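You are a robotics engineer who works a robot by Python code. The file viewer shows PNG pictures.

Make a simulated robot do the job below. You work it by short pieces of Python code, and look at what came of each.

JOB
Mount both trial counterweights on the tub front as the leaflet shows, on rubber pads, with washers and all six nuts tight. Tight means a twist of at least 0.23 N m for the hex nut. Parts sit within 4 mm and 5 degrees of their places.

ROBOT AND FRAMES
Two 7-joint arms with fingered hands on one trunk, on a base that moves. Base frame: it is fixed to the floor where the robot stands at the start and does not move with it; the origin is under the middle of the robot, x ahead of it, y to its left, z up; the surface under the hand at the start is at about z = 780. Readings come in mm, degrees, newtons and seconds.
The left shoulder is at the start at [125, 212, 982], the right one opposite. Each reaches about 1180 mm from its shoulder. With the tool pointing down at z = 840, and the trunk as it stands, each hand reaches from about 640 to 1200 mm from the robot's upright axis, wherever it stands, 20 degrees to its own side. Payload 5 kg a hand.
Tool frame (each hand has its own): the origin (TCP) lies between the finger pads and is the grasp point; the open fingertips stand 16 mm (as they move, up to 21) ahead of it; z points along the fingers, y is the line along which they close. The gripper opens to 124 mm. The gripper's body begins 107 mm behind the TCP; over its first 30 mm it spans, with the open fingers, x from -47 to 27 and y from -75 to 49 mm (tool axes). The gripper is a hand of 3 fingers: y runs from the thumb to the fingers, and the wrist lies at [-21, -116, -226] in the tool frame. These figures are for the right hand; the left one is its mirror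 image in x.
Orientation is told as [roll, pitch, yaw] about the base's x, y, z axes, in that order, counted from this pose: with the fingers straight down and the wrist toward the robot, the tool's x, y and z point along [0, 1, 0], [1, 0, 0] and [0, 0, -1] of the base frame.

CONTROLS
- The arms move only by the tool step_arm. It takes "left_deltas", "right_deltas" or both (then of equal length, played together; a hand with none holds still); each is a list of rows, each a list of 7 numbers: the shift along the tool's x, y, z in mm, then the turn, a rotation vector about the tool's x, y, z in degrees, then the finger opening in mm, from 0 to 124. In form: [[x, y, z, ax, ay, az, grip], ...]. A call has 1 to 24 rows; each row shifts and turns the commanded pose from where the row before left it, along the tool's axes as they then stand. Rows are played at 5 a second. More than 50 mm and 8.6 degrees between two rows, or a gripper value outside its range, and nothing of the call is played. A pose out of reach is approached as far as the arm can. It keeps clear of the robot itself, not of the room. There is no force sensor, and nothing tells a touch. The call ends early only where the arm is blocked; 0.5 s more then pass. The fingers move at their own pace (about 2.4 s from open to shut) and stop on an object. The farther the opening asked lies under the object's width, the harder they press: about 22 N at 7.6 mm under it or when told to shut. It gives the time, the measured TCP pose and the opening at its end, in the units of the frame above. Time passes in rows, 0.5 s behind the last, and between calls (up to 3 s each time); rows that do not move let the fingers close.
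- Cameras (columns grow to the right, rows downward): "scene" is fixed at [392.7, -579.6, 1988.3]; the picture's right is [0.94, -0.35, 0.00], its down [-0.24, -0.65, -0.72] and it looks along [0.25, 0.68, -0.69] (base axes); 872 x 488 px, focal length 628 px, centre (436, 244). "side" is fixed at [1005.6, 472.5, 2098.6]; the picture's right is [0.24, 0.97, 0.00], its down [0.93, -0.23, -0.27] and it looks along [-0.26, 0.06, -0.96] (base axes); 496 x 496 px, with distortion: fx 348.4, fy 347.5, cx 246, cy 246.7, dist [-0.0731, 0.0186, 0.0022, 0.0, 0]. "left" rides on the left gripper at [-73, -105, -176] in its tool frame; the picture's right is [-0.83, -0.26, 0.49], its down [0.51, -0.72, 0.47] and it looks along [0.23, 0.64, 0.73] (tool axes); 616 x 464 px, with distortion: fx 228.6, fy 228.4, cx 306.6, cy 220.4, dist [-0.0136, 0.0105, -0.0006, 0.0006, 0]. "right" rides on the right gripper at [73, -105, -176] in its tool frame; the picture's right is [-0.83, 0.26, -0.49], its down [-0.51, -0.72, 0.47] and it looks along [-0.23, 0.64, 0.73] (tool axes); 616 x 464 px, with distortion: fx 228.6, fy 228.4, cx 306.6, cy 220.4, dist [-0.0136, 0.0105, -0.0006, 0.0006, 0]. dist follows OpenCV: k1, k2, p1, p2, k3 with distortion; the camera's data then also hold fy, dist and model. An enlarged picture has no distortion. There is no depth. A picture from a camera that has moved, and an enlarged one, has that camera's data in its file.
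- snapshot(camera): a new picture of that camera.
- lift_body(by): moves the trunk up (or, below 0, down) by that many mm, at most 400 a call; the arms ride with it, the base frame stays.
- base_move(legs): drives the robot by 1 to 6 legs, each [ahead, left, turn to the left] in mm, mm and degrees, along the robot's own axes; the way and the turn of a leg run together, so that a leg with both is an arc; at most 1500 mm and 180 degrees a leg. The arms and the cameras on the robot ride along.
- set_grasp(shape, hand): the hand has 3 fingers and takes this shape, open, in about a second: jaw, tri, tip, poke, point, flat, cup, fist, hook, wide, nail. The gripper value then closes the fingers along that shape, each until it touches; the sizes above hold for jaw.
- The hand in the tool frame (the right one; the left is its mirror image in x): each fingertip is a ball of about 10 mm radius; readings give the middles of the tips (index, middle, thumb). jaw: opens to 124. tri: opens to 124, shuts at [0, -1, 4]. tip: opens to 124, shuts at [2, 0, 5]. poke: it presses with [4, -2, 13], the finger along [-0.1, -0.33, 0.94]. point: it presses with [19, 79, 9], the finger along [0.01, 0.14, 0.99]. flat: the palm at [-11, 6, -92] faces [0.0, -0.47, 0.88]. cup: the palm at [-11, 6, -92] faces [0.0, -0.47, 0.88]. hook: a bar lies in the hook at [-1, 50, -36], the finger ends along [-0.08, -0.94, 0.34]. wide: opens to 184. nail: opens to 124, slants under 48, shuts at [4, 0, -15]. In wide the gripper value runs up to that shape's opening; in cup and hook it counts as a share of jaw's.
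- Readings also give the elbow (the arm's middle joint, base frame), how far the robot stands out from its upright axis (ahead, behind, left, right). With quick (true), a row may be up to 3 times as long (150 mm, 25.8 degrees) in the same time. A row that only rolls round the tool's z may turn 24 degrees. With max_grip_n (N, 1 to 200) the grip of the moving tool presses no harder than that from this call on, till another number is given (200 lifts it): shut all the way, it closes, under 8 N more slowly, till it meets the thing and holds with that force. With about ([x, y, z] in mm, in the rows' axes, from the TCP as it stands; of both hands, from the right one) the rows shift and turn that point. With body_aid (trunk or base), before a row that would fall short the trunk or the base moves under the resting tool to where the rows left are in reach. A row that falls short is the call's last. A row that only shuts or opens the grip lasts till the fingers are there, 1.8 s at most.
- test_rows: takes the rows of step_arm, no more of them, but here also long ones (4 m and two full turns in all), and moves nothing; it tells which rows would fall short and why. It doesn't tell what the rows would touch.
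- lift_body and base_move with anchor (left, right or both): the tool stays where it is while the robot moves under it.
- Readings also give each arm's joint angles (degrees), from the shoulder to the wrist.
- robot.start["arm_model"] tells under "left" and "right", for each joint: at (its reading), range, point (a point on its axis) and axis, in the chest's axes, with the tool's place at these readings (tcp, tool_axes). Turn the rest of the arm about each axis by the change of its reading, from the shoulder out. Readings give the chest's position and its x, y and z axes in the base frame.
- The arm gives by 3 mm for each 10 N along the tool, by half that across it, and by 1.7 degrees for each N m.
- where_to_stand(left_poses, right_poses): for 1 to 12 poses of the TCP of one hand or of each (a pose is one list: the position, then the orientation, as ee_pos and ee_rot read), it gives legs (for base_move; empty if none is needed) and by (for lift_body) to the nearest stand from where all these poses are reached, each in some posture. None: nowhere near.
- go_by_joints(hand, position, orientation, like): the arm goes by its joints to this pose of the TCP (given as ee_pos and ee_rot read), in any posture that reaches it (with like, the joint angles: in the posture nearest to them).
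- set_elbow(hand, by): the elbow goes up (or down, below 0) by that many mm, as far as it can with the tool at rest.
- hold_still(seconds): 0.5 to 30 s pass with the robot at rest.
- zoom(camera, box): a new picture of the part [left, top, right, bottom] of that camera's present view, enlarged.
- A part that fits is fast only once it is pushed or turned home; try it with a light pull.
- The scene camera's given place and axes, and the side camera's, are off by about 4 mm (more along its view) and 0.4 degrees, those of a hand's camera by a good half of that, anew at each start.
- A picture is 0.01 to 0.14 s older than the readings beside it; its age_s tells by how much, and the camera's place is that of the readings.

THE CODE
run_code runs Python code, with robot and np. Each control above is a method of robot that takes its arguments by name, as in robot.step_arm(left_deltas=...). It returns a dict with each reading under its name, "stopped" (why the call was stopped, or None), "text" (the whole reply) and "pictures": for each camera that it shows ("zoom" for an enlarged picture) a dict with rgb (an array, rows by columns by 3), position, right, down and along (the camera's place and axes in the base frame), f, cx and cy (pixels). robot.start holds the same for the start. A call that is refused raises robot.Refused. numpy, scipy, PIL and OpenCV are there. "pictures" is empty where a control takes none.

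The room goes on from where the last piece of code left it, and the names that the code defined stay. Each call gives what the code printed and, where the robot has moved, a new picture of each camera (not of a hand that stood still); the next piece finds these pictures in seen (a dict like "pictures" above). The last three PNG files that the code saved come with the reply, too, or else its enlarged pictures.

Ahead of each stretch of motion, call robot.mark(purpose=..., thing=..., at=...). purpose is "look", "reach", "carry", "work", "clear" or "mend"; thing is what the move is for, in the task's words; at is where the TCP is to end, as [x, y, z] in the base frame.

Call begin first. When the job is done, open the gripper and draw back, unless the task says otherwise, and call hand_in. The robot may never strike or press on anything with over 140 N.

Request:
begin()

```text
The code runs in /workdir/runs/start0.
t: 0.0
left_ee_pos: [410.0, 541.3, 1126.7]
left_ee_rot: [0.0, 0.0, 0.0]
left_grip_width: 123.8
left_shape: jaw
left_fingertips: [[-9.4, 70.7, 3.9], [16.2, 70.4, 5.0], [0.0, -72.2, 2.3]]
left_joint angles: [7.2, 83.6, 98.8, 117.7, 101.7, -115.2, 23.8]
left_elbow: [110.1, 688.1, 968.7]
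right_ee_pos: [640.6, 25.2, 1129.0]
right_ee_rot: [0.0, 0.0, -0.2]
right_grip_width: 123.8
right_shape: jaw
right_fingertips: [[8.8, 70.0, 4.2], [-15.4, 71.9, 5.2], [-0.1, -72.2, 2.8]]
right_joint angles: [149.9, 24.8, -60.7, 109.9, 80.3, -115.2, 78.6]
right_elbow: [544.0, -383.0, 1139.3]
trunk travel left (down, up): [-175.0, 388.0]
robot x, y, heading: [1.9, 2.5, -0.1]
stands out: [737.0, 305.0, 766.0, 470.0]
chest position: [111.3, 0.6, 995.1]
chest axes: [[0.7503, 0.0, -0.6611], [0.0, 1.0, 0.0], [0.6611, 0.0, 0.7503]]
at 0 s; pictures: scene, right, left, side
```

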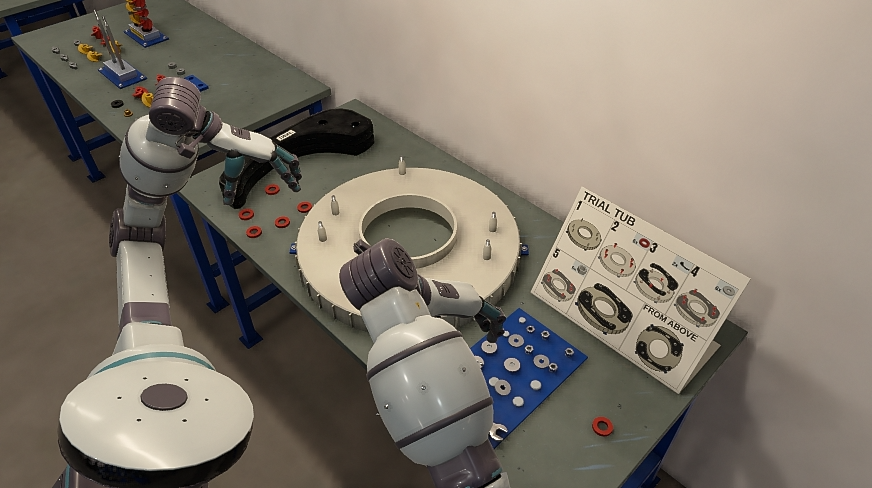

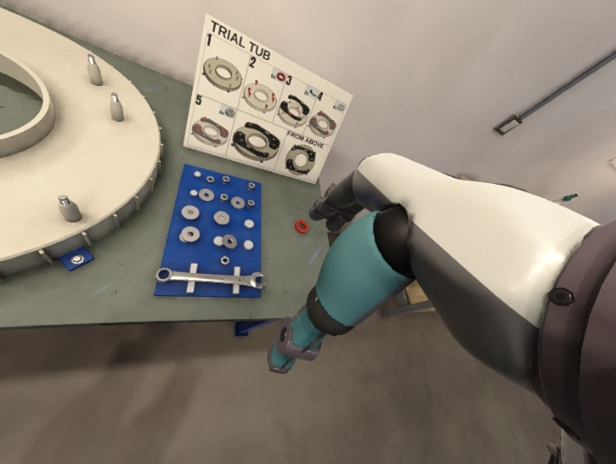

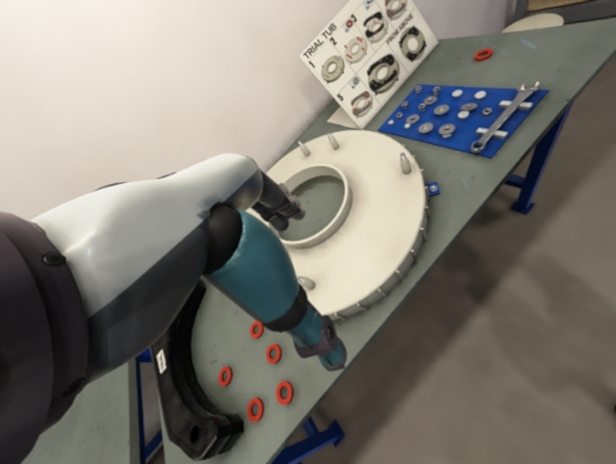

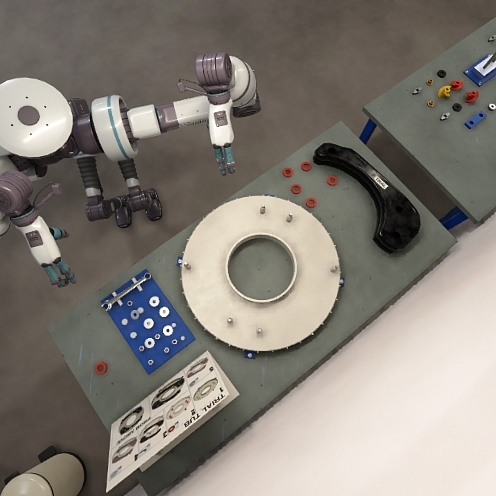

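```python
import pickle, os
print(robot.start.keys())
print(robot.start['arm_model'])
for c,p in robot.start['pictures'].items():
    print(c,{k:v for k,v in p.items() if k!='rgb'})
r=robot.zoom(camera='scene',box=[520,180,760,400])
print(r['text'])
print({k:v for k,v in r['pictures']['zoom'].items() if k!='rgb'}, r['pictures']['zoom']['rgb'].shape)
r=robot.zoom(camera='right',box=[175,5,365,190])
r=robot.zoom(camera='right',box=[140,150,330,310])
```

```text
dict_keys(['stopped', 'text', 't', 'left_ee_pos', 'left_ee_rot', 'left_grip_width', 'left_shape', 'left_fingertips', 'left_joint angles', 'left_elbow', 'right_ee_pos', 'right_ee_rot', 'right_grip_width', 'right_shape', 'right_fingertips', 'right_joint angles', 'right_elbow', 'trunk travel left (down, up)', 'robot x, y, heading', 'stands out', 'chest position', 'chest axes', 'pictures', 'arm_model'])
{'left': {'at': [7.23, 83.63, 98.77, 117.73, 101.67, -115.17, 23.8], 'range': [[-66.0, 170.0], [-23.0, 147.0], [-147.0, 147.0], [2.0, 144.0], [-164.0, 164.0], [-115.0, 115.0], [-172.0, 172.0]], 'point': [[20.0, 127.9, 0.0], [20.0, 211.7, 0.0], [22.0, 354.4, -15.8], [16.8, 691.1, -18.4], [-22.7, 672.9, 120.8], [-97.7, 563.2, 390.1], [-43.8, 563.2, 379.0]], 'axis': [[0.0, -1.0, 0.0], [0.992, 0.0, 0.1259], [-0.014, -0.9938, 0.1101], [0.9614, 0.0169, 0.2748], [0.2499, 0.3653, -0.8967], [-0.0813, -0.9149, -0.3953], [-0.9795, 0.0, 0.2013]], 'slides': [False, False, False, False, False, False, False], 'tcp': [138.3, 541.9, 297.4], 'tool_axes': [[0.0, 1.0, 0.0], [0.7502, 0.0, 0.6612], [0.6612, 0.0, -0.7502]]}, 'right': {'at': [149.89, 24.76, -60.73, 109.88, 80.31, -115.16, 78.62], 'range': [[-66.0, 170.0], [-23.0, 147.0], [-147.0, 147.0], [2.0, 144.0], [-164.0, 164.0], [-115.0, 115.0], [-172.0, 172.0]], 'point': [[20.0, -128.0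, 0.0], [20.0, -211.7, 0.0], [85.4, -271.8, 112.7], [229.3, -383.6, 396.0], [188.0, -262.7, 466.2], [73.8, 3.8, 544.5], [127.7, 3.7, 533.4]], 'axis': [[0.0, -1.0, 0.0], [0.8651, 0.0, -0.5016], [0.4555, -0.4187, 0.7856], [-0.8573, -0.444, 0.2605], [-0.3804, 0.8873, 0.2608], [0.1976, -0.1975, 0.9602], [0.9795, -0.0001, -0.2016]], 'slides': [False, False, False, False, False, False, False], 'tcp': [309.7, 25.1, 451.8], 'tool_axes': [[0.0002, 1.0, 0.0002], [0.7505, -0.0003, 0.6609], [0.6609, 0.0001, -0.7505]]}}
scene {'position': array([ 392.7, -579.6, 1988.3]), 'right': array([ 0.9361, -0.3518,  0.    ]), 'down': array([-0.2436, -0.6483, -0.7213]), 'along': array([ 0.2537,  0.6752, -0.6926]), 'f': 628.5, 'cx': 436.0, 'cy': 244.0, 'age_s': 0.101}
right {'position': array([ 535.5,   99.9, 1305.2]), 'right': array([ 0.2613, -0.8298,  0.4931]), 'down': array([-0.7214, -0.5073, -0.4715]), 'along': array([ 0.6414, -0.2325, -0.7311]), 'f': 228.6, 'cx': 306.6, 'cy': 220.4, 'fy': 228.4, 'dist': array([-0.0136,  0.0105, -0.0006,  0.0006,  0.    ]), 'model': 'radial', 'age_s': 0.099}
left {'position': array([ 304.5,  469.3, 1301.7]), 'right': array([-0.2621, -0.8303, -0.4918]), 'down': array([-0.7219,  0.5069, -0.4711]), 'along': array([ 0.6405,  0.2316, -0.7322]), 'f': 228.6, 'cx': 306.6, 'cy': 220.4, 'fy': 228.4, 'dist': array([-0.0136,  0.0105, -0.0006,  0.0006,  0.    ]), 'model': 'radial', 'age_s': 0.113}
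side {'position': array([1005.6,  472.5, 2098.6]), 'right': array([0.2383, 0.9712, 0.    ]), 'down': array([ 0.9344, -0.2293, -0.2724]), 'along': array([-0.2646,  0.0649, -0.9622]), 'f': 348.4, 'cx': 246.0, 'cy': 246.7, 'fy': 347.5, 'dist': array([-0.0731,  0.0186,  0.0022,  0.    ,  0.    ]), 'model': 'radial', 'age_s': 0.121}
2.22 times; it has an f, cx and cy of its own
{'position': array([ 392.7, -579.6, 1988.3]), 'right': array([ 0.9361, -0.3518,  0.    ]), 'down': array([-0.2436, -0.6483, -0.7213]), 'along': array([ 0.2537,  0.6752, -0.6926]), 'f': 1394.0, 'cx': -16.5, 'cy': 142.0, 'age_s': 0.101} (488, 872, 3)
at 0 s; pictures: 002_zoom.png, 003_zoom.png, 004_zoom.png
```

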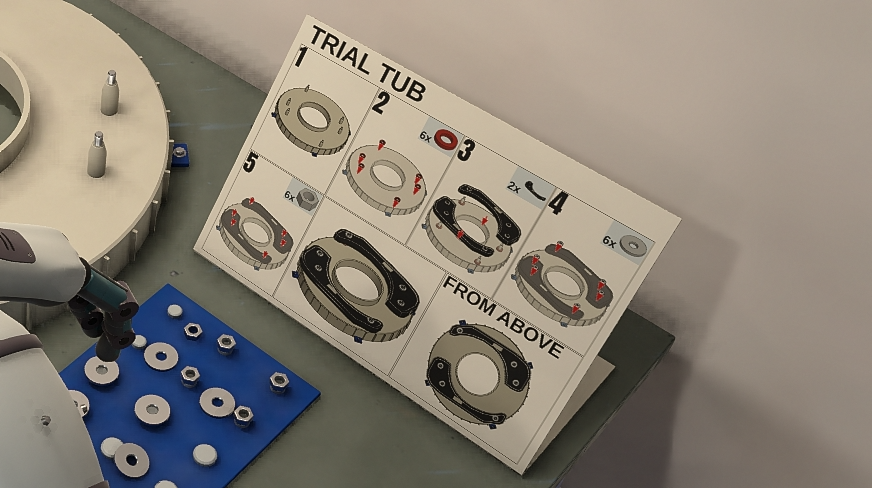

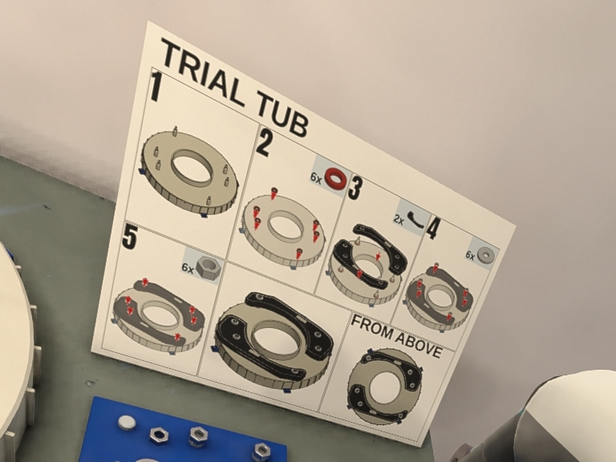

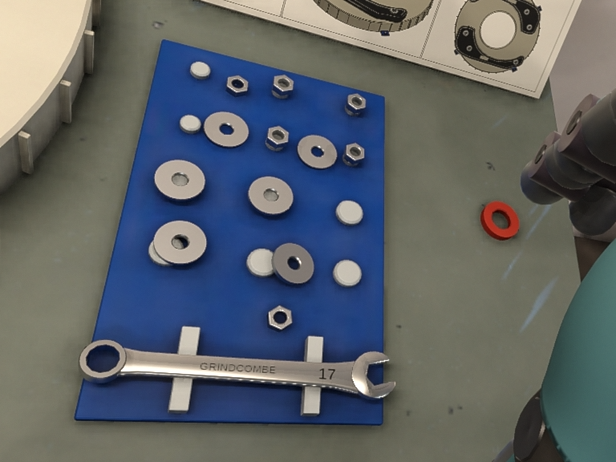

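```python
from PIL import Image
def Z(cam,box,name=None,scale=1):
    r=robot.zoom(camera=cam,box=box)
    p=r['pictures']['zoom']
    if name:
        im=Image.fromarray(p['rgb'])
        if scale!=1: im=im.resize((int(im.width*scale),int(im.height*scale)),Image.LANCZOS)
        im.save(name+'.png')
    return p
p=Z('scene',[570,275,700,380],'a',1.5)
p=Z('scene',[590,220,740,335],'b',1.5)
p=Z('scene',[220,100,390,210],'c',1.5)
```

```text
at 0 s; pictures: a.png, b.png, c.png
```

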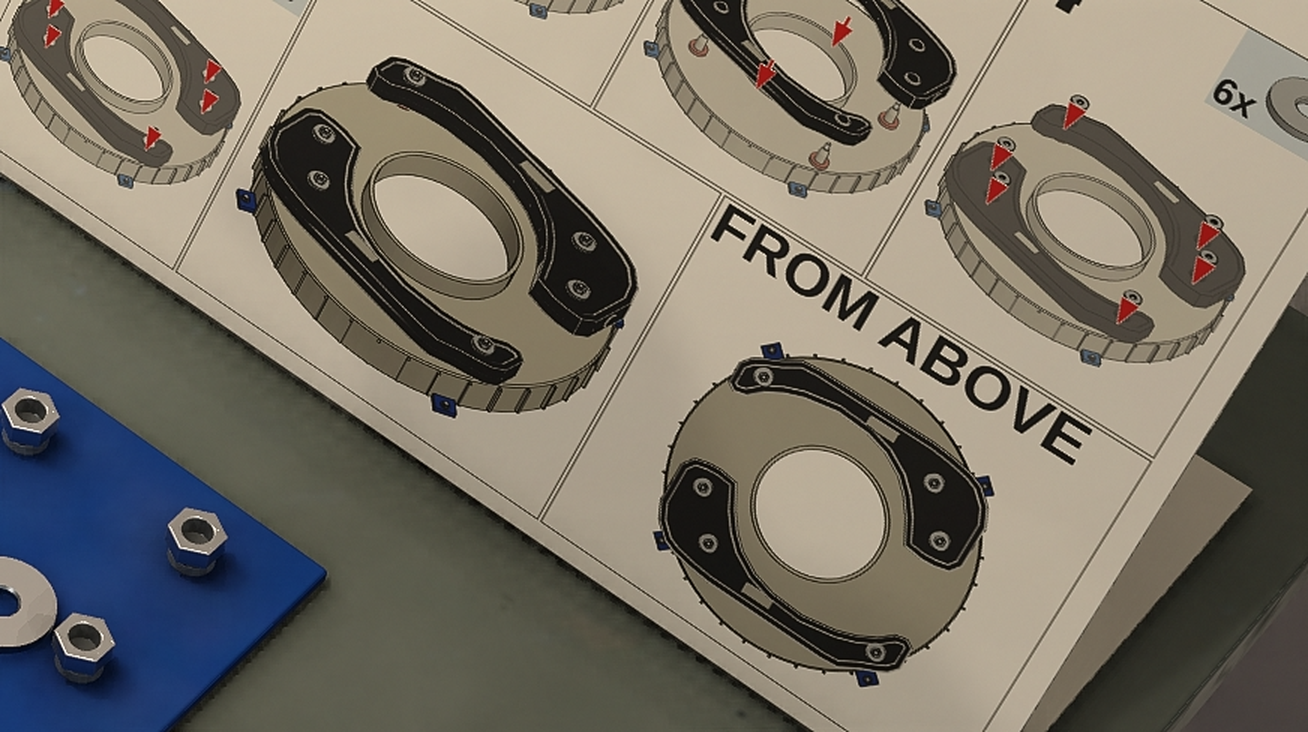

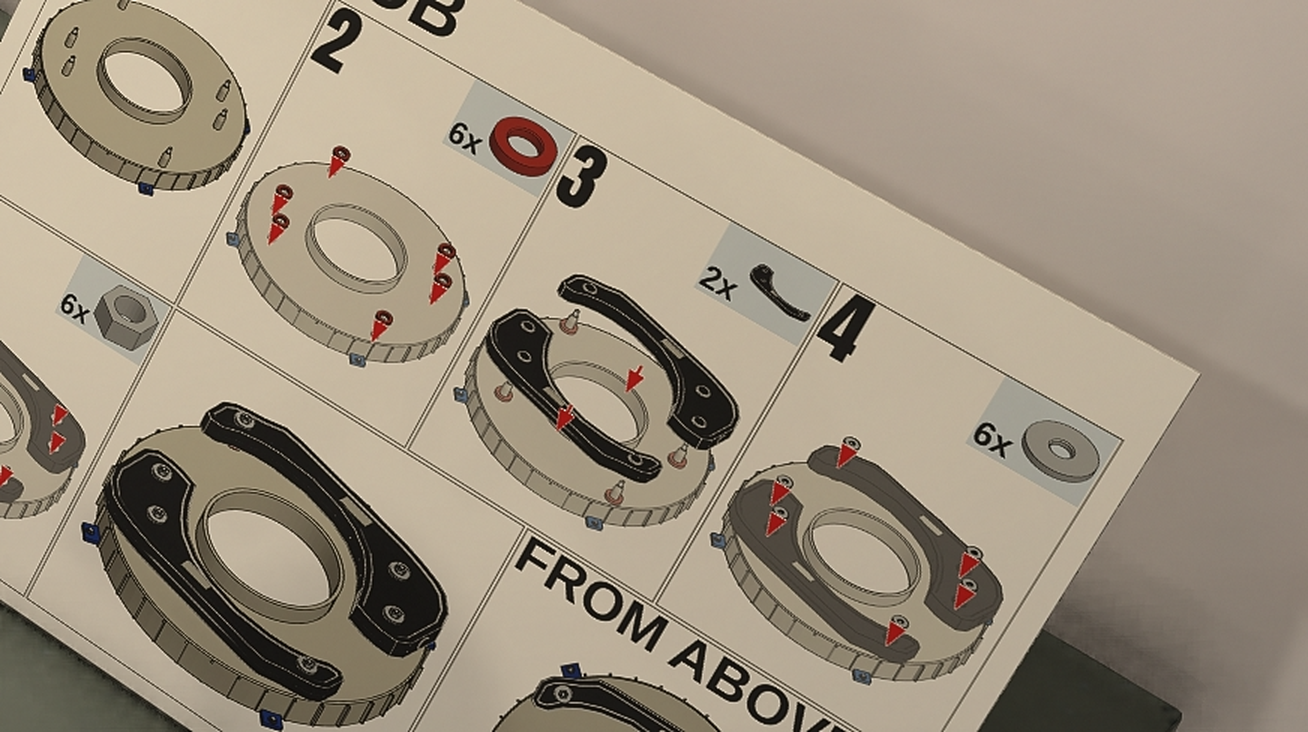

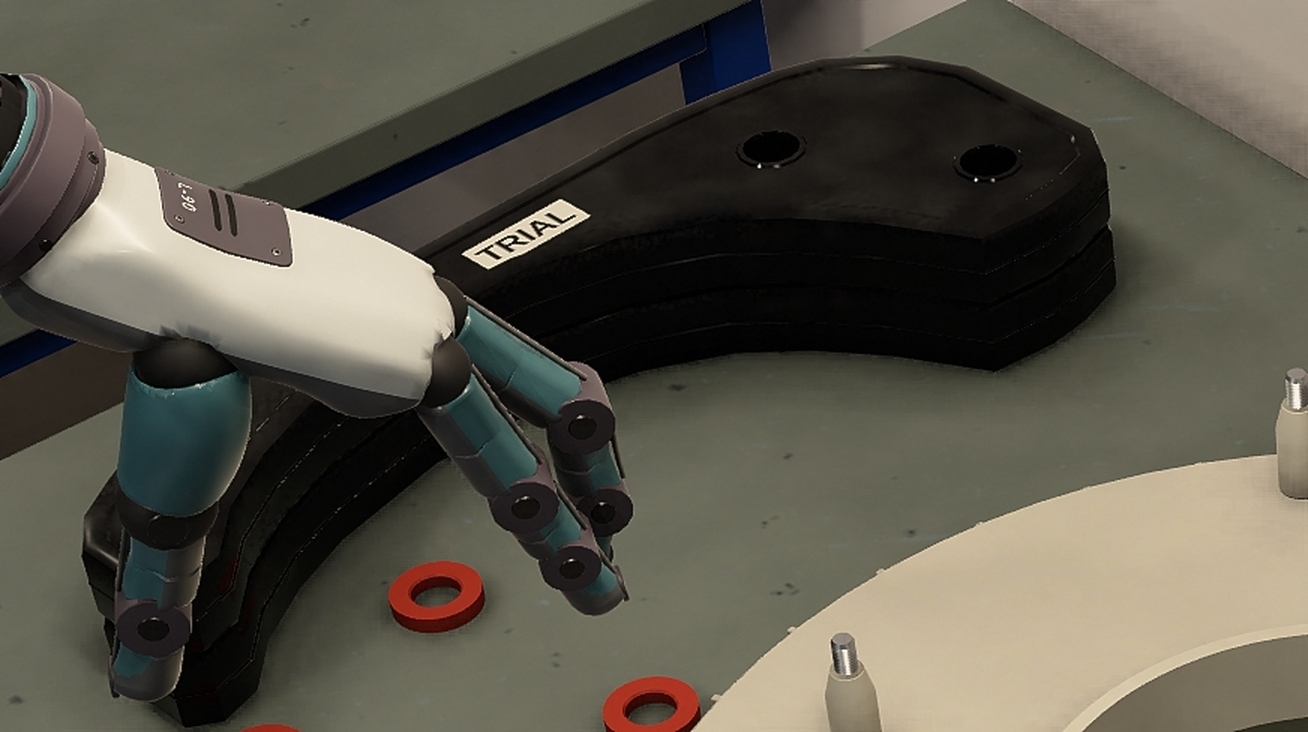

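```python
p=Z('side',[300,130,430,260],'a',2)
p=Z('side',[170,185,355,370],'b',2)
p=Z('side',[85,260,205,380],'c',2)
```

```text
at 0 s; pictures: a.png, b.png, c.png
```

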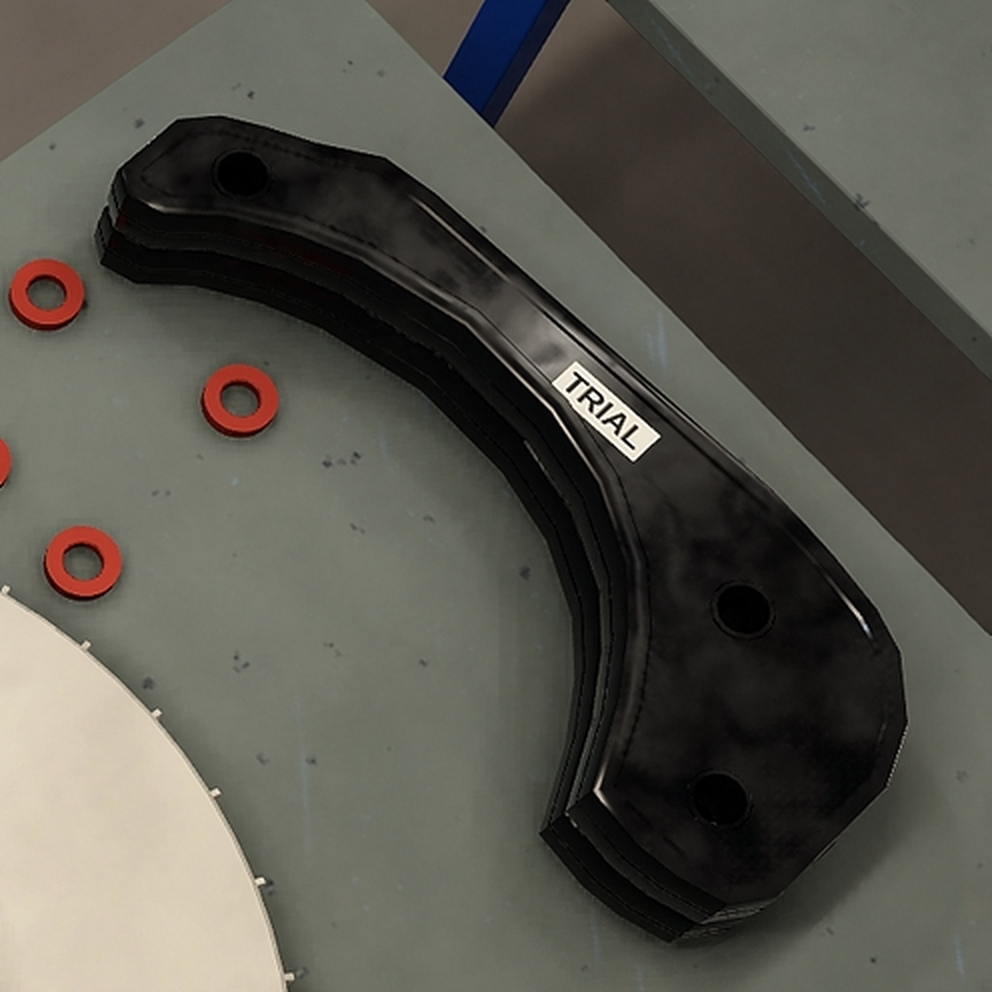

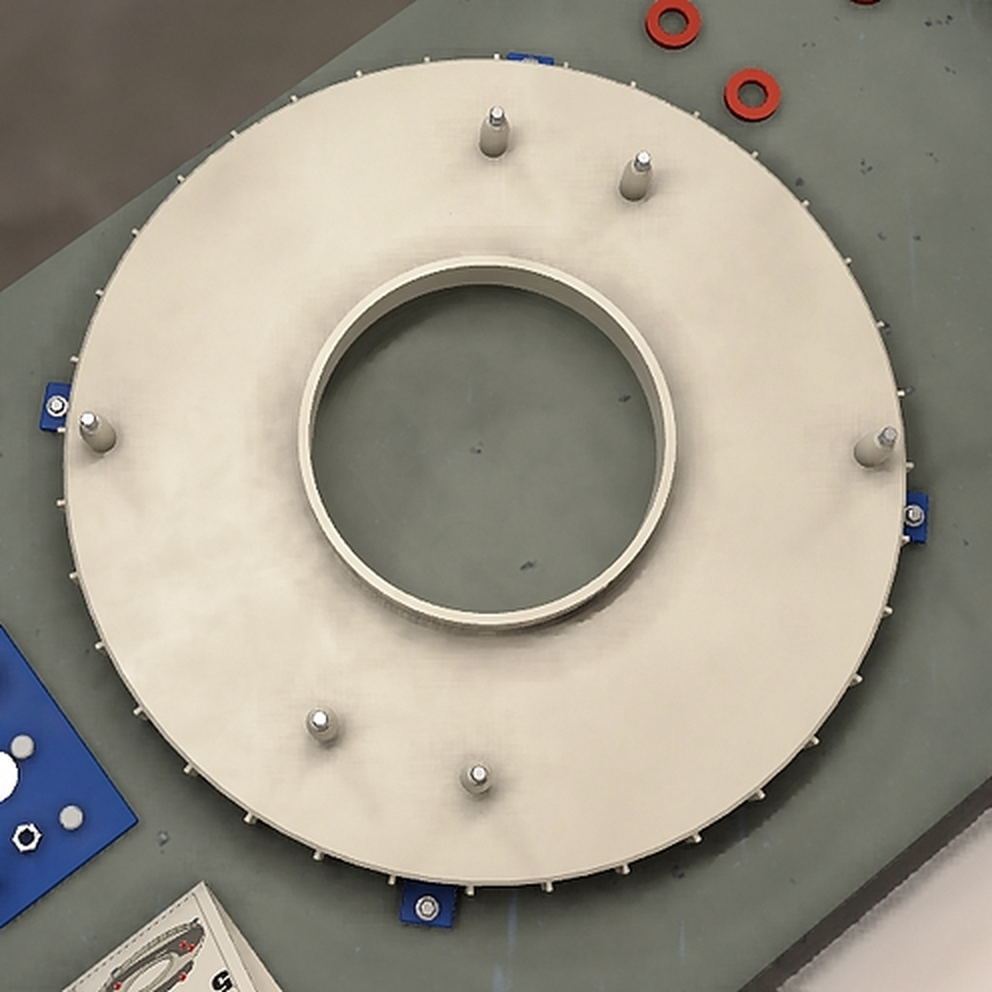

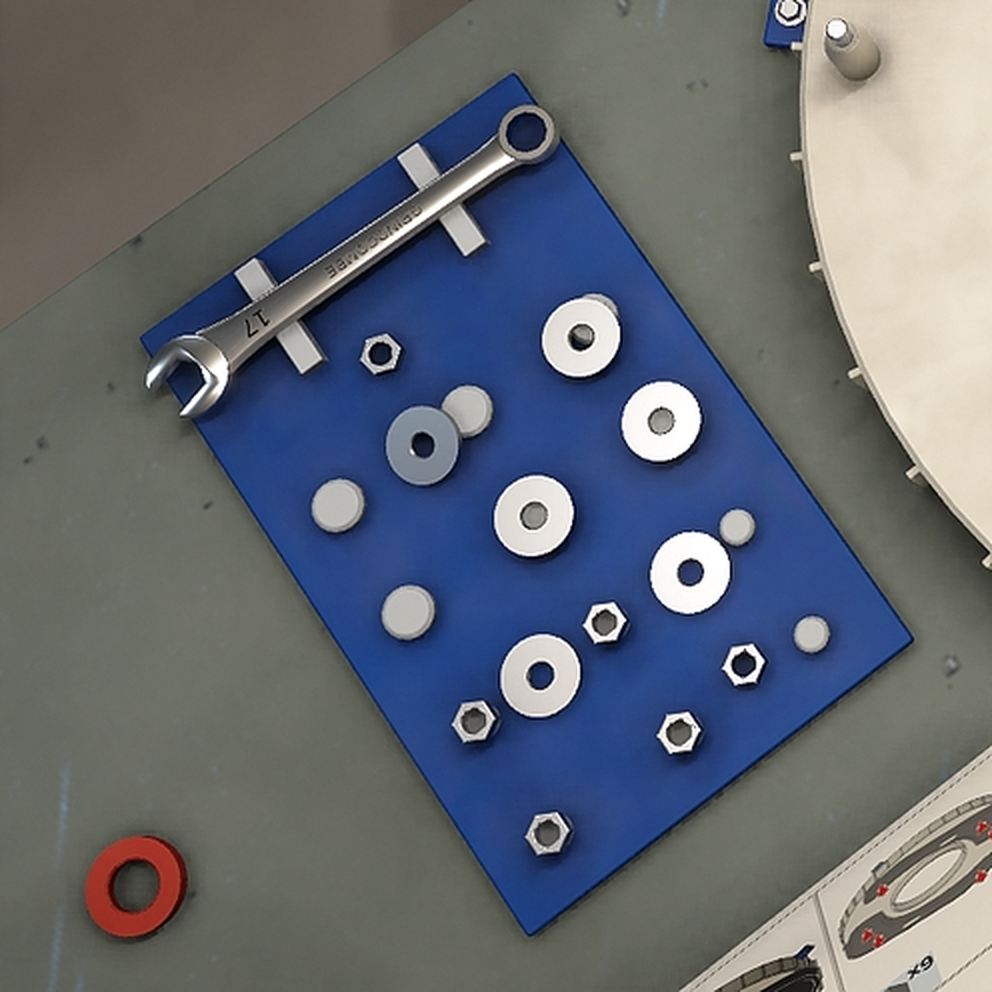

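```python
open('lib.py','w').write('''
import numpy as np, cv2
from PIL import Image, ImageDraw
from scipy.spatial.transform import Rotation as Rot
def camR(p):
    R=np.array([p['right'],p['down'],p['along']],float)
    u,s,vt=np.linalg.svd(R); return u@vt
def proj(p,X):
    X=np.atleast_2d(np.array(X,float))
    c=(X-np.array(p['position']))@camR(p).T
    x=c[:,0]/c[:,2]; y=c[:,1]/c[:,2]
    if p.get('dist') is not None:
        k1,k2,p1,p2,k3=p['dist']; r2=x*x+y*y; d=1+k1*r2+k2*r2*r2+k3*r2**3
        x,y=x*d+2*p1*x*y+p2*(r2+2*x*x), y*d+p1*(r2+2*y*y)+2*p2*x*y
    return np.stack([p['f']*x+p['cx'],p.get('fy',p['f'])*y+p['cy']],1)
def ray(p,uv):
    uv=np.atleast_2d(np.array(uv,float))
    x=(uv[:,0]-p['cx'])/p['f']; y=(uv[:,1]-p['cy'])/p.get('fy',p['f'])
    if p.get('dist') is not None:
        q=cv2.undistortPointsIter(np.stack([x,y],1).reshape(-1,1,2),np.eye(3),np.array(p['dist'],float),None,None,(3,50,1e-10)).reshape(-1,2)
        x,y=q[:,0],q[:,1]
    d=np.stack([x,y,np.ones_like(x)],1)@camR(p)
    return d/np.linalg.norm(d,axis=1,keepdims=True)
def onz(p,uv,z):
    d=ray(p,uv); o=np.array(p['position'],float)
    t=(z-o[2])/d[:,2]
    return o+d*t[:,None]
def tri(obs):
    A=np.zeros((3,3)); b=np.zeros(3)
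    for p,uv in obs:
        d=ray(p,uv)[0]; M=np.eye(3)-np.outer(d,d); A+=M; b+=M@np.array(p['position'])
    X=np.linalg.solve(A,b)
    e=[np.linalg.norm(np.cross(X-np.array(p['position']),ray(p,uv)[0])) for p,uv in obs]
    return X,np.round(e,1)
R0=np.array([[0,1,0],[1,0,0],[0,0,-1]],float).T
def rpy2R(rpy):
    return Rot.from_euler('xyz',rpy,degrees=True).as_matrix()@R0
def R2rpy(R):
    return Rot.from_matrix(R@R0.T).as_euler('xyz',degrees=True)
''')
exec(open('lib.py').read())
np.set_printoptions(precision=2,suppress=True,linewidth=160)
S0=robot.start['pictures']
def Zat(cam,X,half,base=None):
    b=(base or robot.snapshot(camera=cam)['pictures'][cam])
    u,v=proj(b,X)[0]
    H,W=b['rgb'].shape[:2]
    hx=half*W/H
    u=np.clip(u,hx,W-hx); v=np.clip(v,half,H-half)
    return robot.zoom(camera=cam,box=[float(u-hx),float(v-half),float(u+hx),float(v+half)])['pictures']['zoom']
def show(p,name,scale=1.5):
    im=Image.fromarray(p['rgb'] if isinstance(p,dict) else p)
    im=im.resize((int(im.width*scale),int(im.height*scale)),Image.LANCZOS); im.save(name+'.png')
p=Z('scene',[450,300,595,400],'a',1.5)
p=Z('scene',[420,195,565,276],'b',1.5)
p=Z('right',[165,160,268,270],'c',2)
```

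```text
at 0 s; pictures: a.png, b.png, c.png
```

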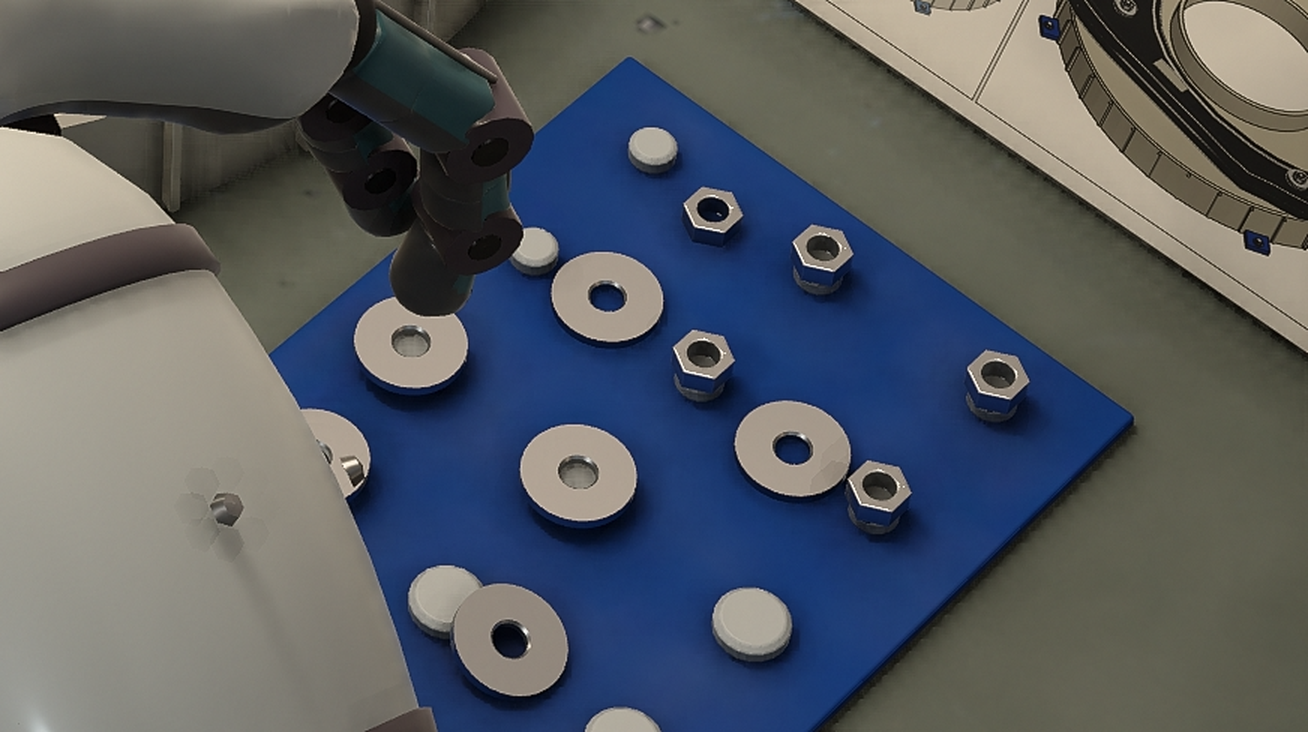

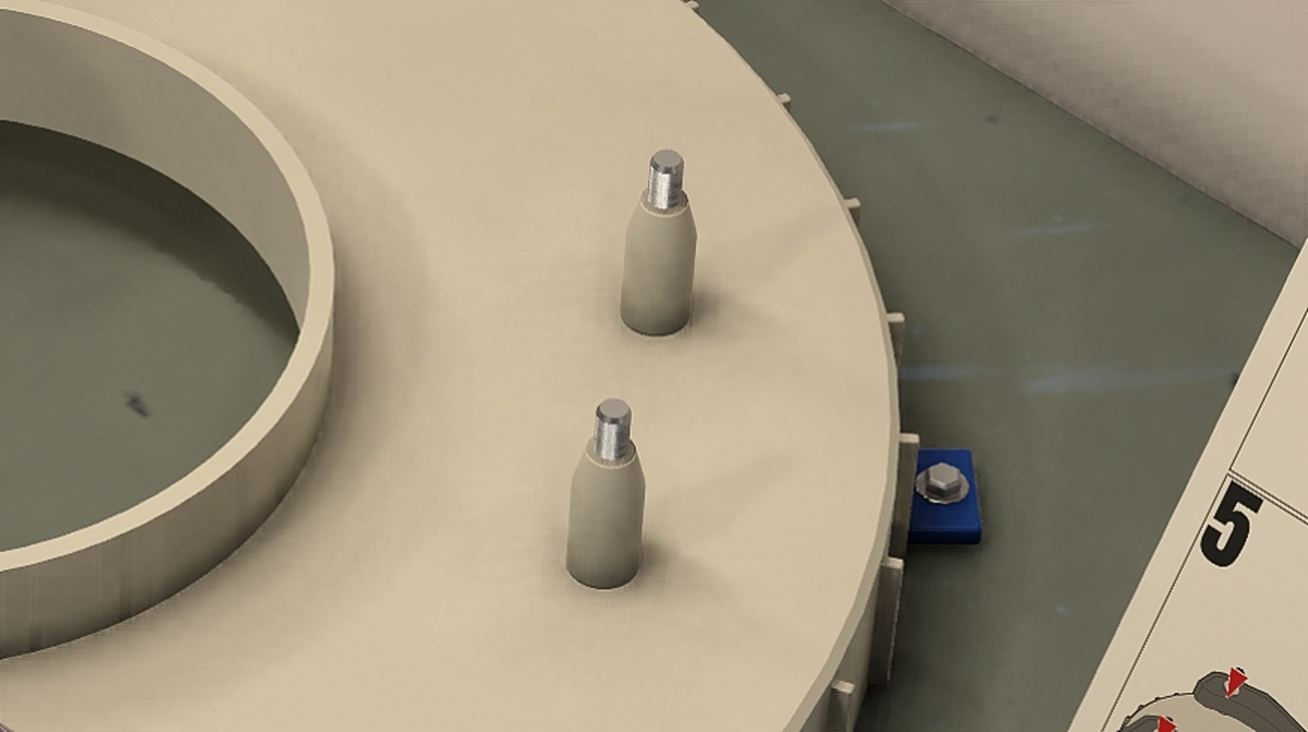

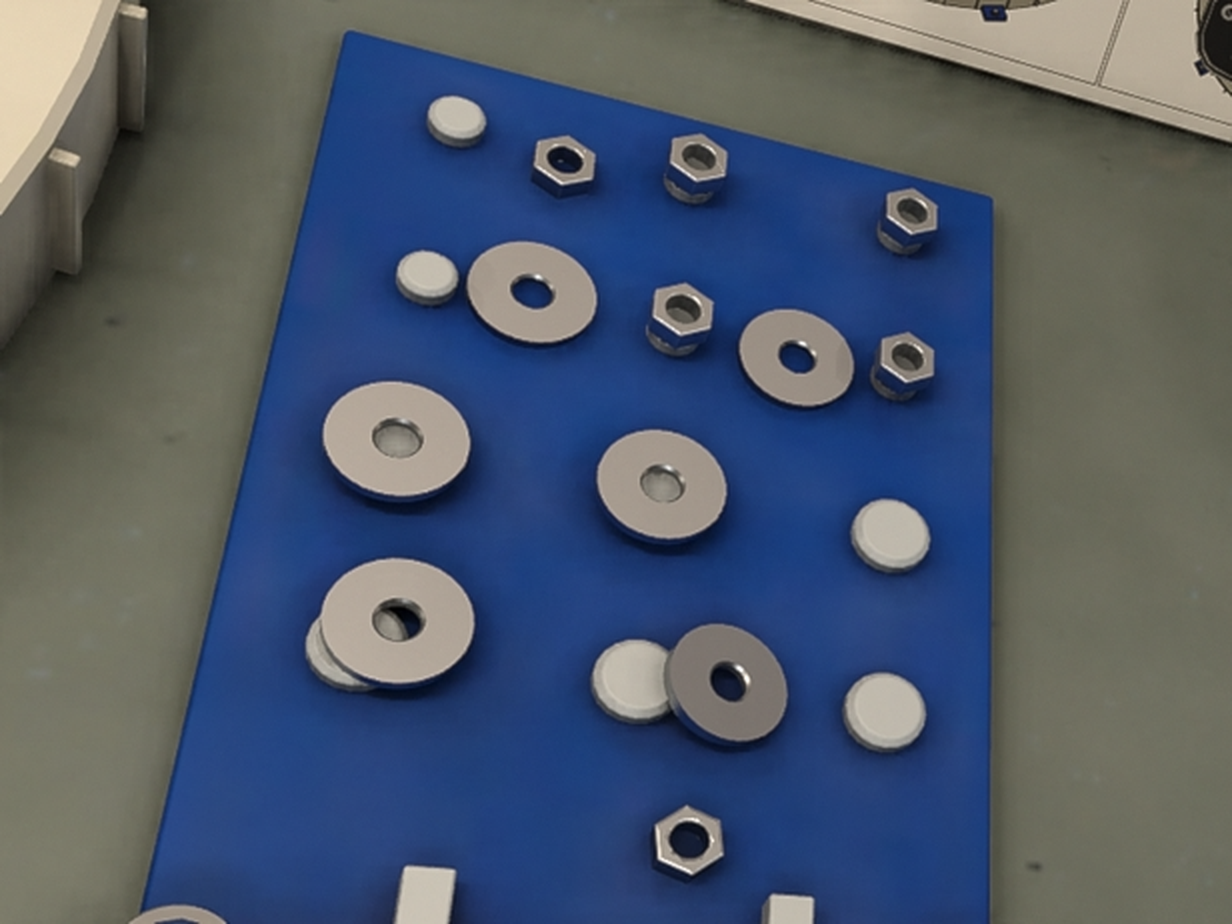

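```python
zs=Z('side',[170,185,355,370])
tops={'A':(497,114),'B':(643,159),'C':(887,437),'D':(478,773),'E':(320,719),'F':(88,419)}
sc={'A':(320,222.5),'B':(333,196.5),'C':(402,157.5),'D':(494,213),'E':(487.5,240.5)}
rt={'D':(90,57),'E':(114,95),'F':(63,198)}
for k,v in tops.items():
    obs=[(zs,np.array(v)/2)]
    if k in sc: obs.append((S0['scene'],sc[k]))
    if k in rt: obs.append((S0['right'],rt[k]))
    print(k,*tri(obs))
zt=Z('side',[85,260,205,380])
print(tri([(zt,np.array([136,885])/2),(S0['scene'],(603,426)),(S0['right'],(301.5,226)),(S0['left'],(483,54))]))
# table corners
for uv in [(48,328),(340,121),(457,240),(150,480)]: print(onz(S0['side'],uv,780))
```

```text
A [538.88 652.34 907.26] [2.2 2.2]
B [595.45 741.88 908.12] [2.3 2.3]
C [824.1  844.42 909.06] [1.3 1.3]
D [969.13 530.67 901.96] [3.  5.5 6. ]
E [912.16 440.78 902.49] [2.9 4.2 4.8]
F [682.46 333.83 898.89] [2.9 2.9]
(array([963.25, -57.35, 783.85]), array([2. , 6.5, 0.6, 6. ]))
[[ 774.44 -241.19  780.  ]]
[[ 174.48 1108.43  780.  ]]
[[ 818.44 1400.58  780.  ]]
[[1366.01   48.18  780.  ]]
at 0 s; pictures: 014_zoom.png, 015_zoom.png
```

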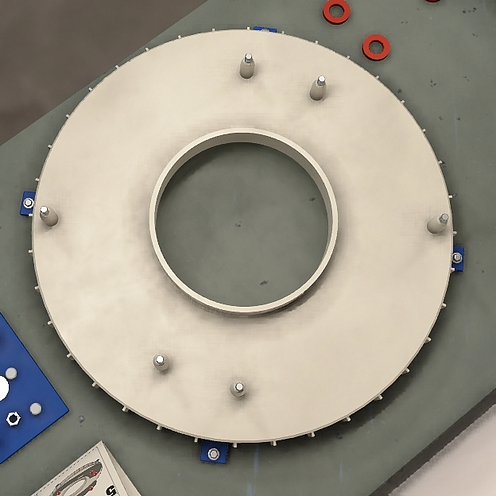

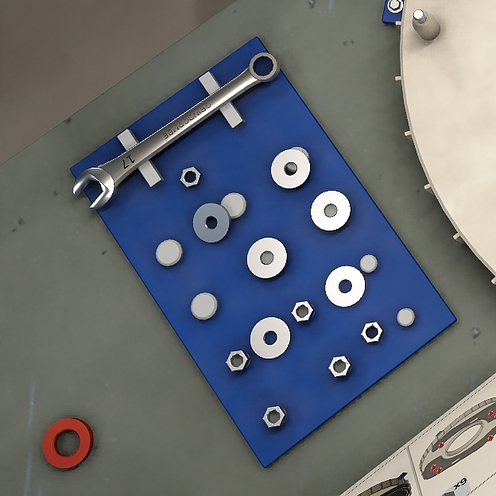

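```python
F={}
for k,v in tops.items(): F['s'+k]=onz(zs,np.array(v)/2,905)[0]
pads_side=[(287.5,172.5),(305.5,166),(296,189),(310.5,202.5),(332.5,180.5),(101,368)]
for i,uv in enumerate(pads_side): F['p%d'%i]=onz(S0['side'],uv,788)[0]
for i,uv in enumerate([(581,337),(661,421),(534,515),(690,572),(540,675),(422,445)]): F['w%d'%i]=onz(zt,np.array(uv)/2,790)[0]
for i,uv in enumerate([(380,353),(604,622),(474,720),(744,664),(679,733),(548,832)]): F['n%d'%i]=onz(zt,np.array(uv)/2,795)[0]
for i,uv in enumerate([(338,505),(408,612),(737,527),(811,634)]): F['d%d'%i]=onz(zt,np.array(uv)/2,790)[0]
for k,v in F.items(): print(k,v)
def Z6(cam,X,base,mag=6):
    H,W=base['rgb'].shape[:2]
    u,v=proj(base,X)[0]
    if not(0<u<W and 0<v<H): return None
    hx=W/mag/2; hy=H/mag/2
    u=np.clip(u,hx,W-hx); v=np.clip(v,hy,H-hy)
    return robot.zoom(camera=cam,box=[float(u-hx),float(v-hy),float(u+hx),float(v+hy)])['pictures']['zoom']
def inside(p,X,m=40):
    u,v=proj(p,X)[0]; H,W=p['rgb'].shape[:2]
    return m<u<W-m and m<v<H-m
ZZ={}
for cam in S0:
    got=[]
    for k,X in F.items():
        pp=[p for p in got if inside(p,X,90)]
        if pp: ZZ[cam,k]=pp[0]; continue
        p=Z6(cam,X,S0[cam])
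        if p is not None: got.append(p); ZZ[cam,k]=p
    print(cam,len(got))
def crop(p,X,hmm,size=200):
    u,v=proj(p,X)[0]
    d=(np.array(X)-p['position'])@camR(p)[2]
    h=hmm*p['f']/d
    s=size/(2*h)
    M=np.array([[s,0,size/2-s*(u-0.5)-0.5],[0,s,size/2-s*(v-0.5)-0.5]])
    return cv2.warpAffine(p['rgb'],M,(size,size),flags=cv2.INTER_CUBIC),(u,v,s)
def montage(ims,cols,name):
    h=max(i.shape[0] for i in ims); w=max(i.shape[1] for i in ims)
    rows=(len(ims)+cols-1)//cols
    M=np.zeros((rows*h,cols*w,3),np.uint8)
    for n,i in enumerate(ims): M[(n//cols)*h:(n//cols)*h+i.shape[0],(n%cols)*w:(n%cols)*w+i.shape[1]]=i
    Image.fromarray(M).save(name+'.png')
for nm,keys,hm in [('a',[k for k in F if k[0]=='s'],25),('b',[k for k in F if k[0]=='p'],35),('c',[k for k in F if k[0]=='w'],30)]:
    ims=[]
    for cam in S0:
        for k in keys:
            ims.append(crop(ZZ[cam,k],F[k],hm)[0] if (cam,k) in ZZ else np.zeros((200,200,3),np.uint8))
    montage(ims,6,nm)
```

```text
sA [540.09 651.62 905.  ]
sB [596.6  741.37 905.  ]
sC [824.68 844.95 905.  ]
sD [970.08 527.6  905.  ]
sE [913.76 438.3  905.  ]
sF [686.36 332.64 905.  ]
p0 [372.16 806.74 788.  ]
p1 [360.35 889.16 788.  ]
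p2 [453.53 820.11 788.  ]
p3 [525.45 860.85 788.  ]
p4 [451.59 979.63 788.  ]
p5 [963.76 -57.95 788.  ]
w0 [771.47 174.95 790.  ]
w1 [818.47 204.37 790.  ]
w2 [846.53 140.38 790.  ]
w3 [888.61 205.27 790.  ]
w4 [917.05 131.45 790.  ]
w5 [802.97  95.37 790.  ]
n0 [757.45  84.34 795.  ]
n1 [901.46 164.63 795.  ]
n2 [929.54 100.86 795.  ]
n3 [934.55 222.7  795.  ]
n4 [956.91 189.01 795.  ]
n5 [984.52 125.18 795.  ]
d0 [820.67  53.81 790.  ]
d1 [875.51  77.77 790.  ]
d2 [873.99 229.74 790.  ]
d3 [928.61 253.63 790.  ]
scene 13
right 8
left 13
side 13
at 0 s; pictures: a.png, b.png, c.png
```

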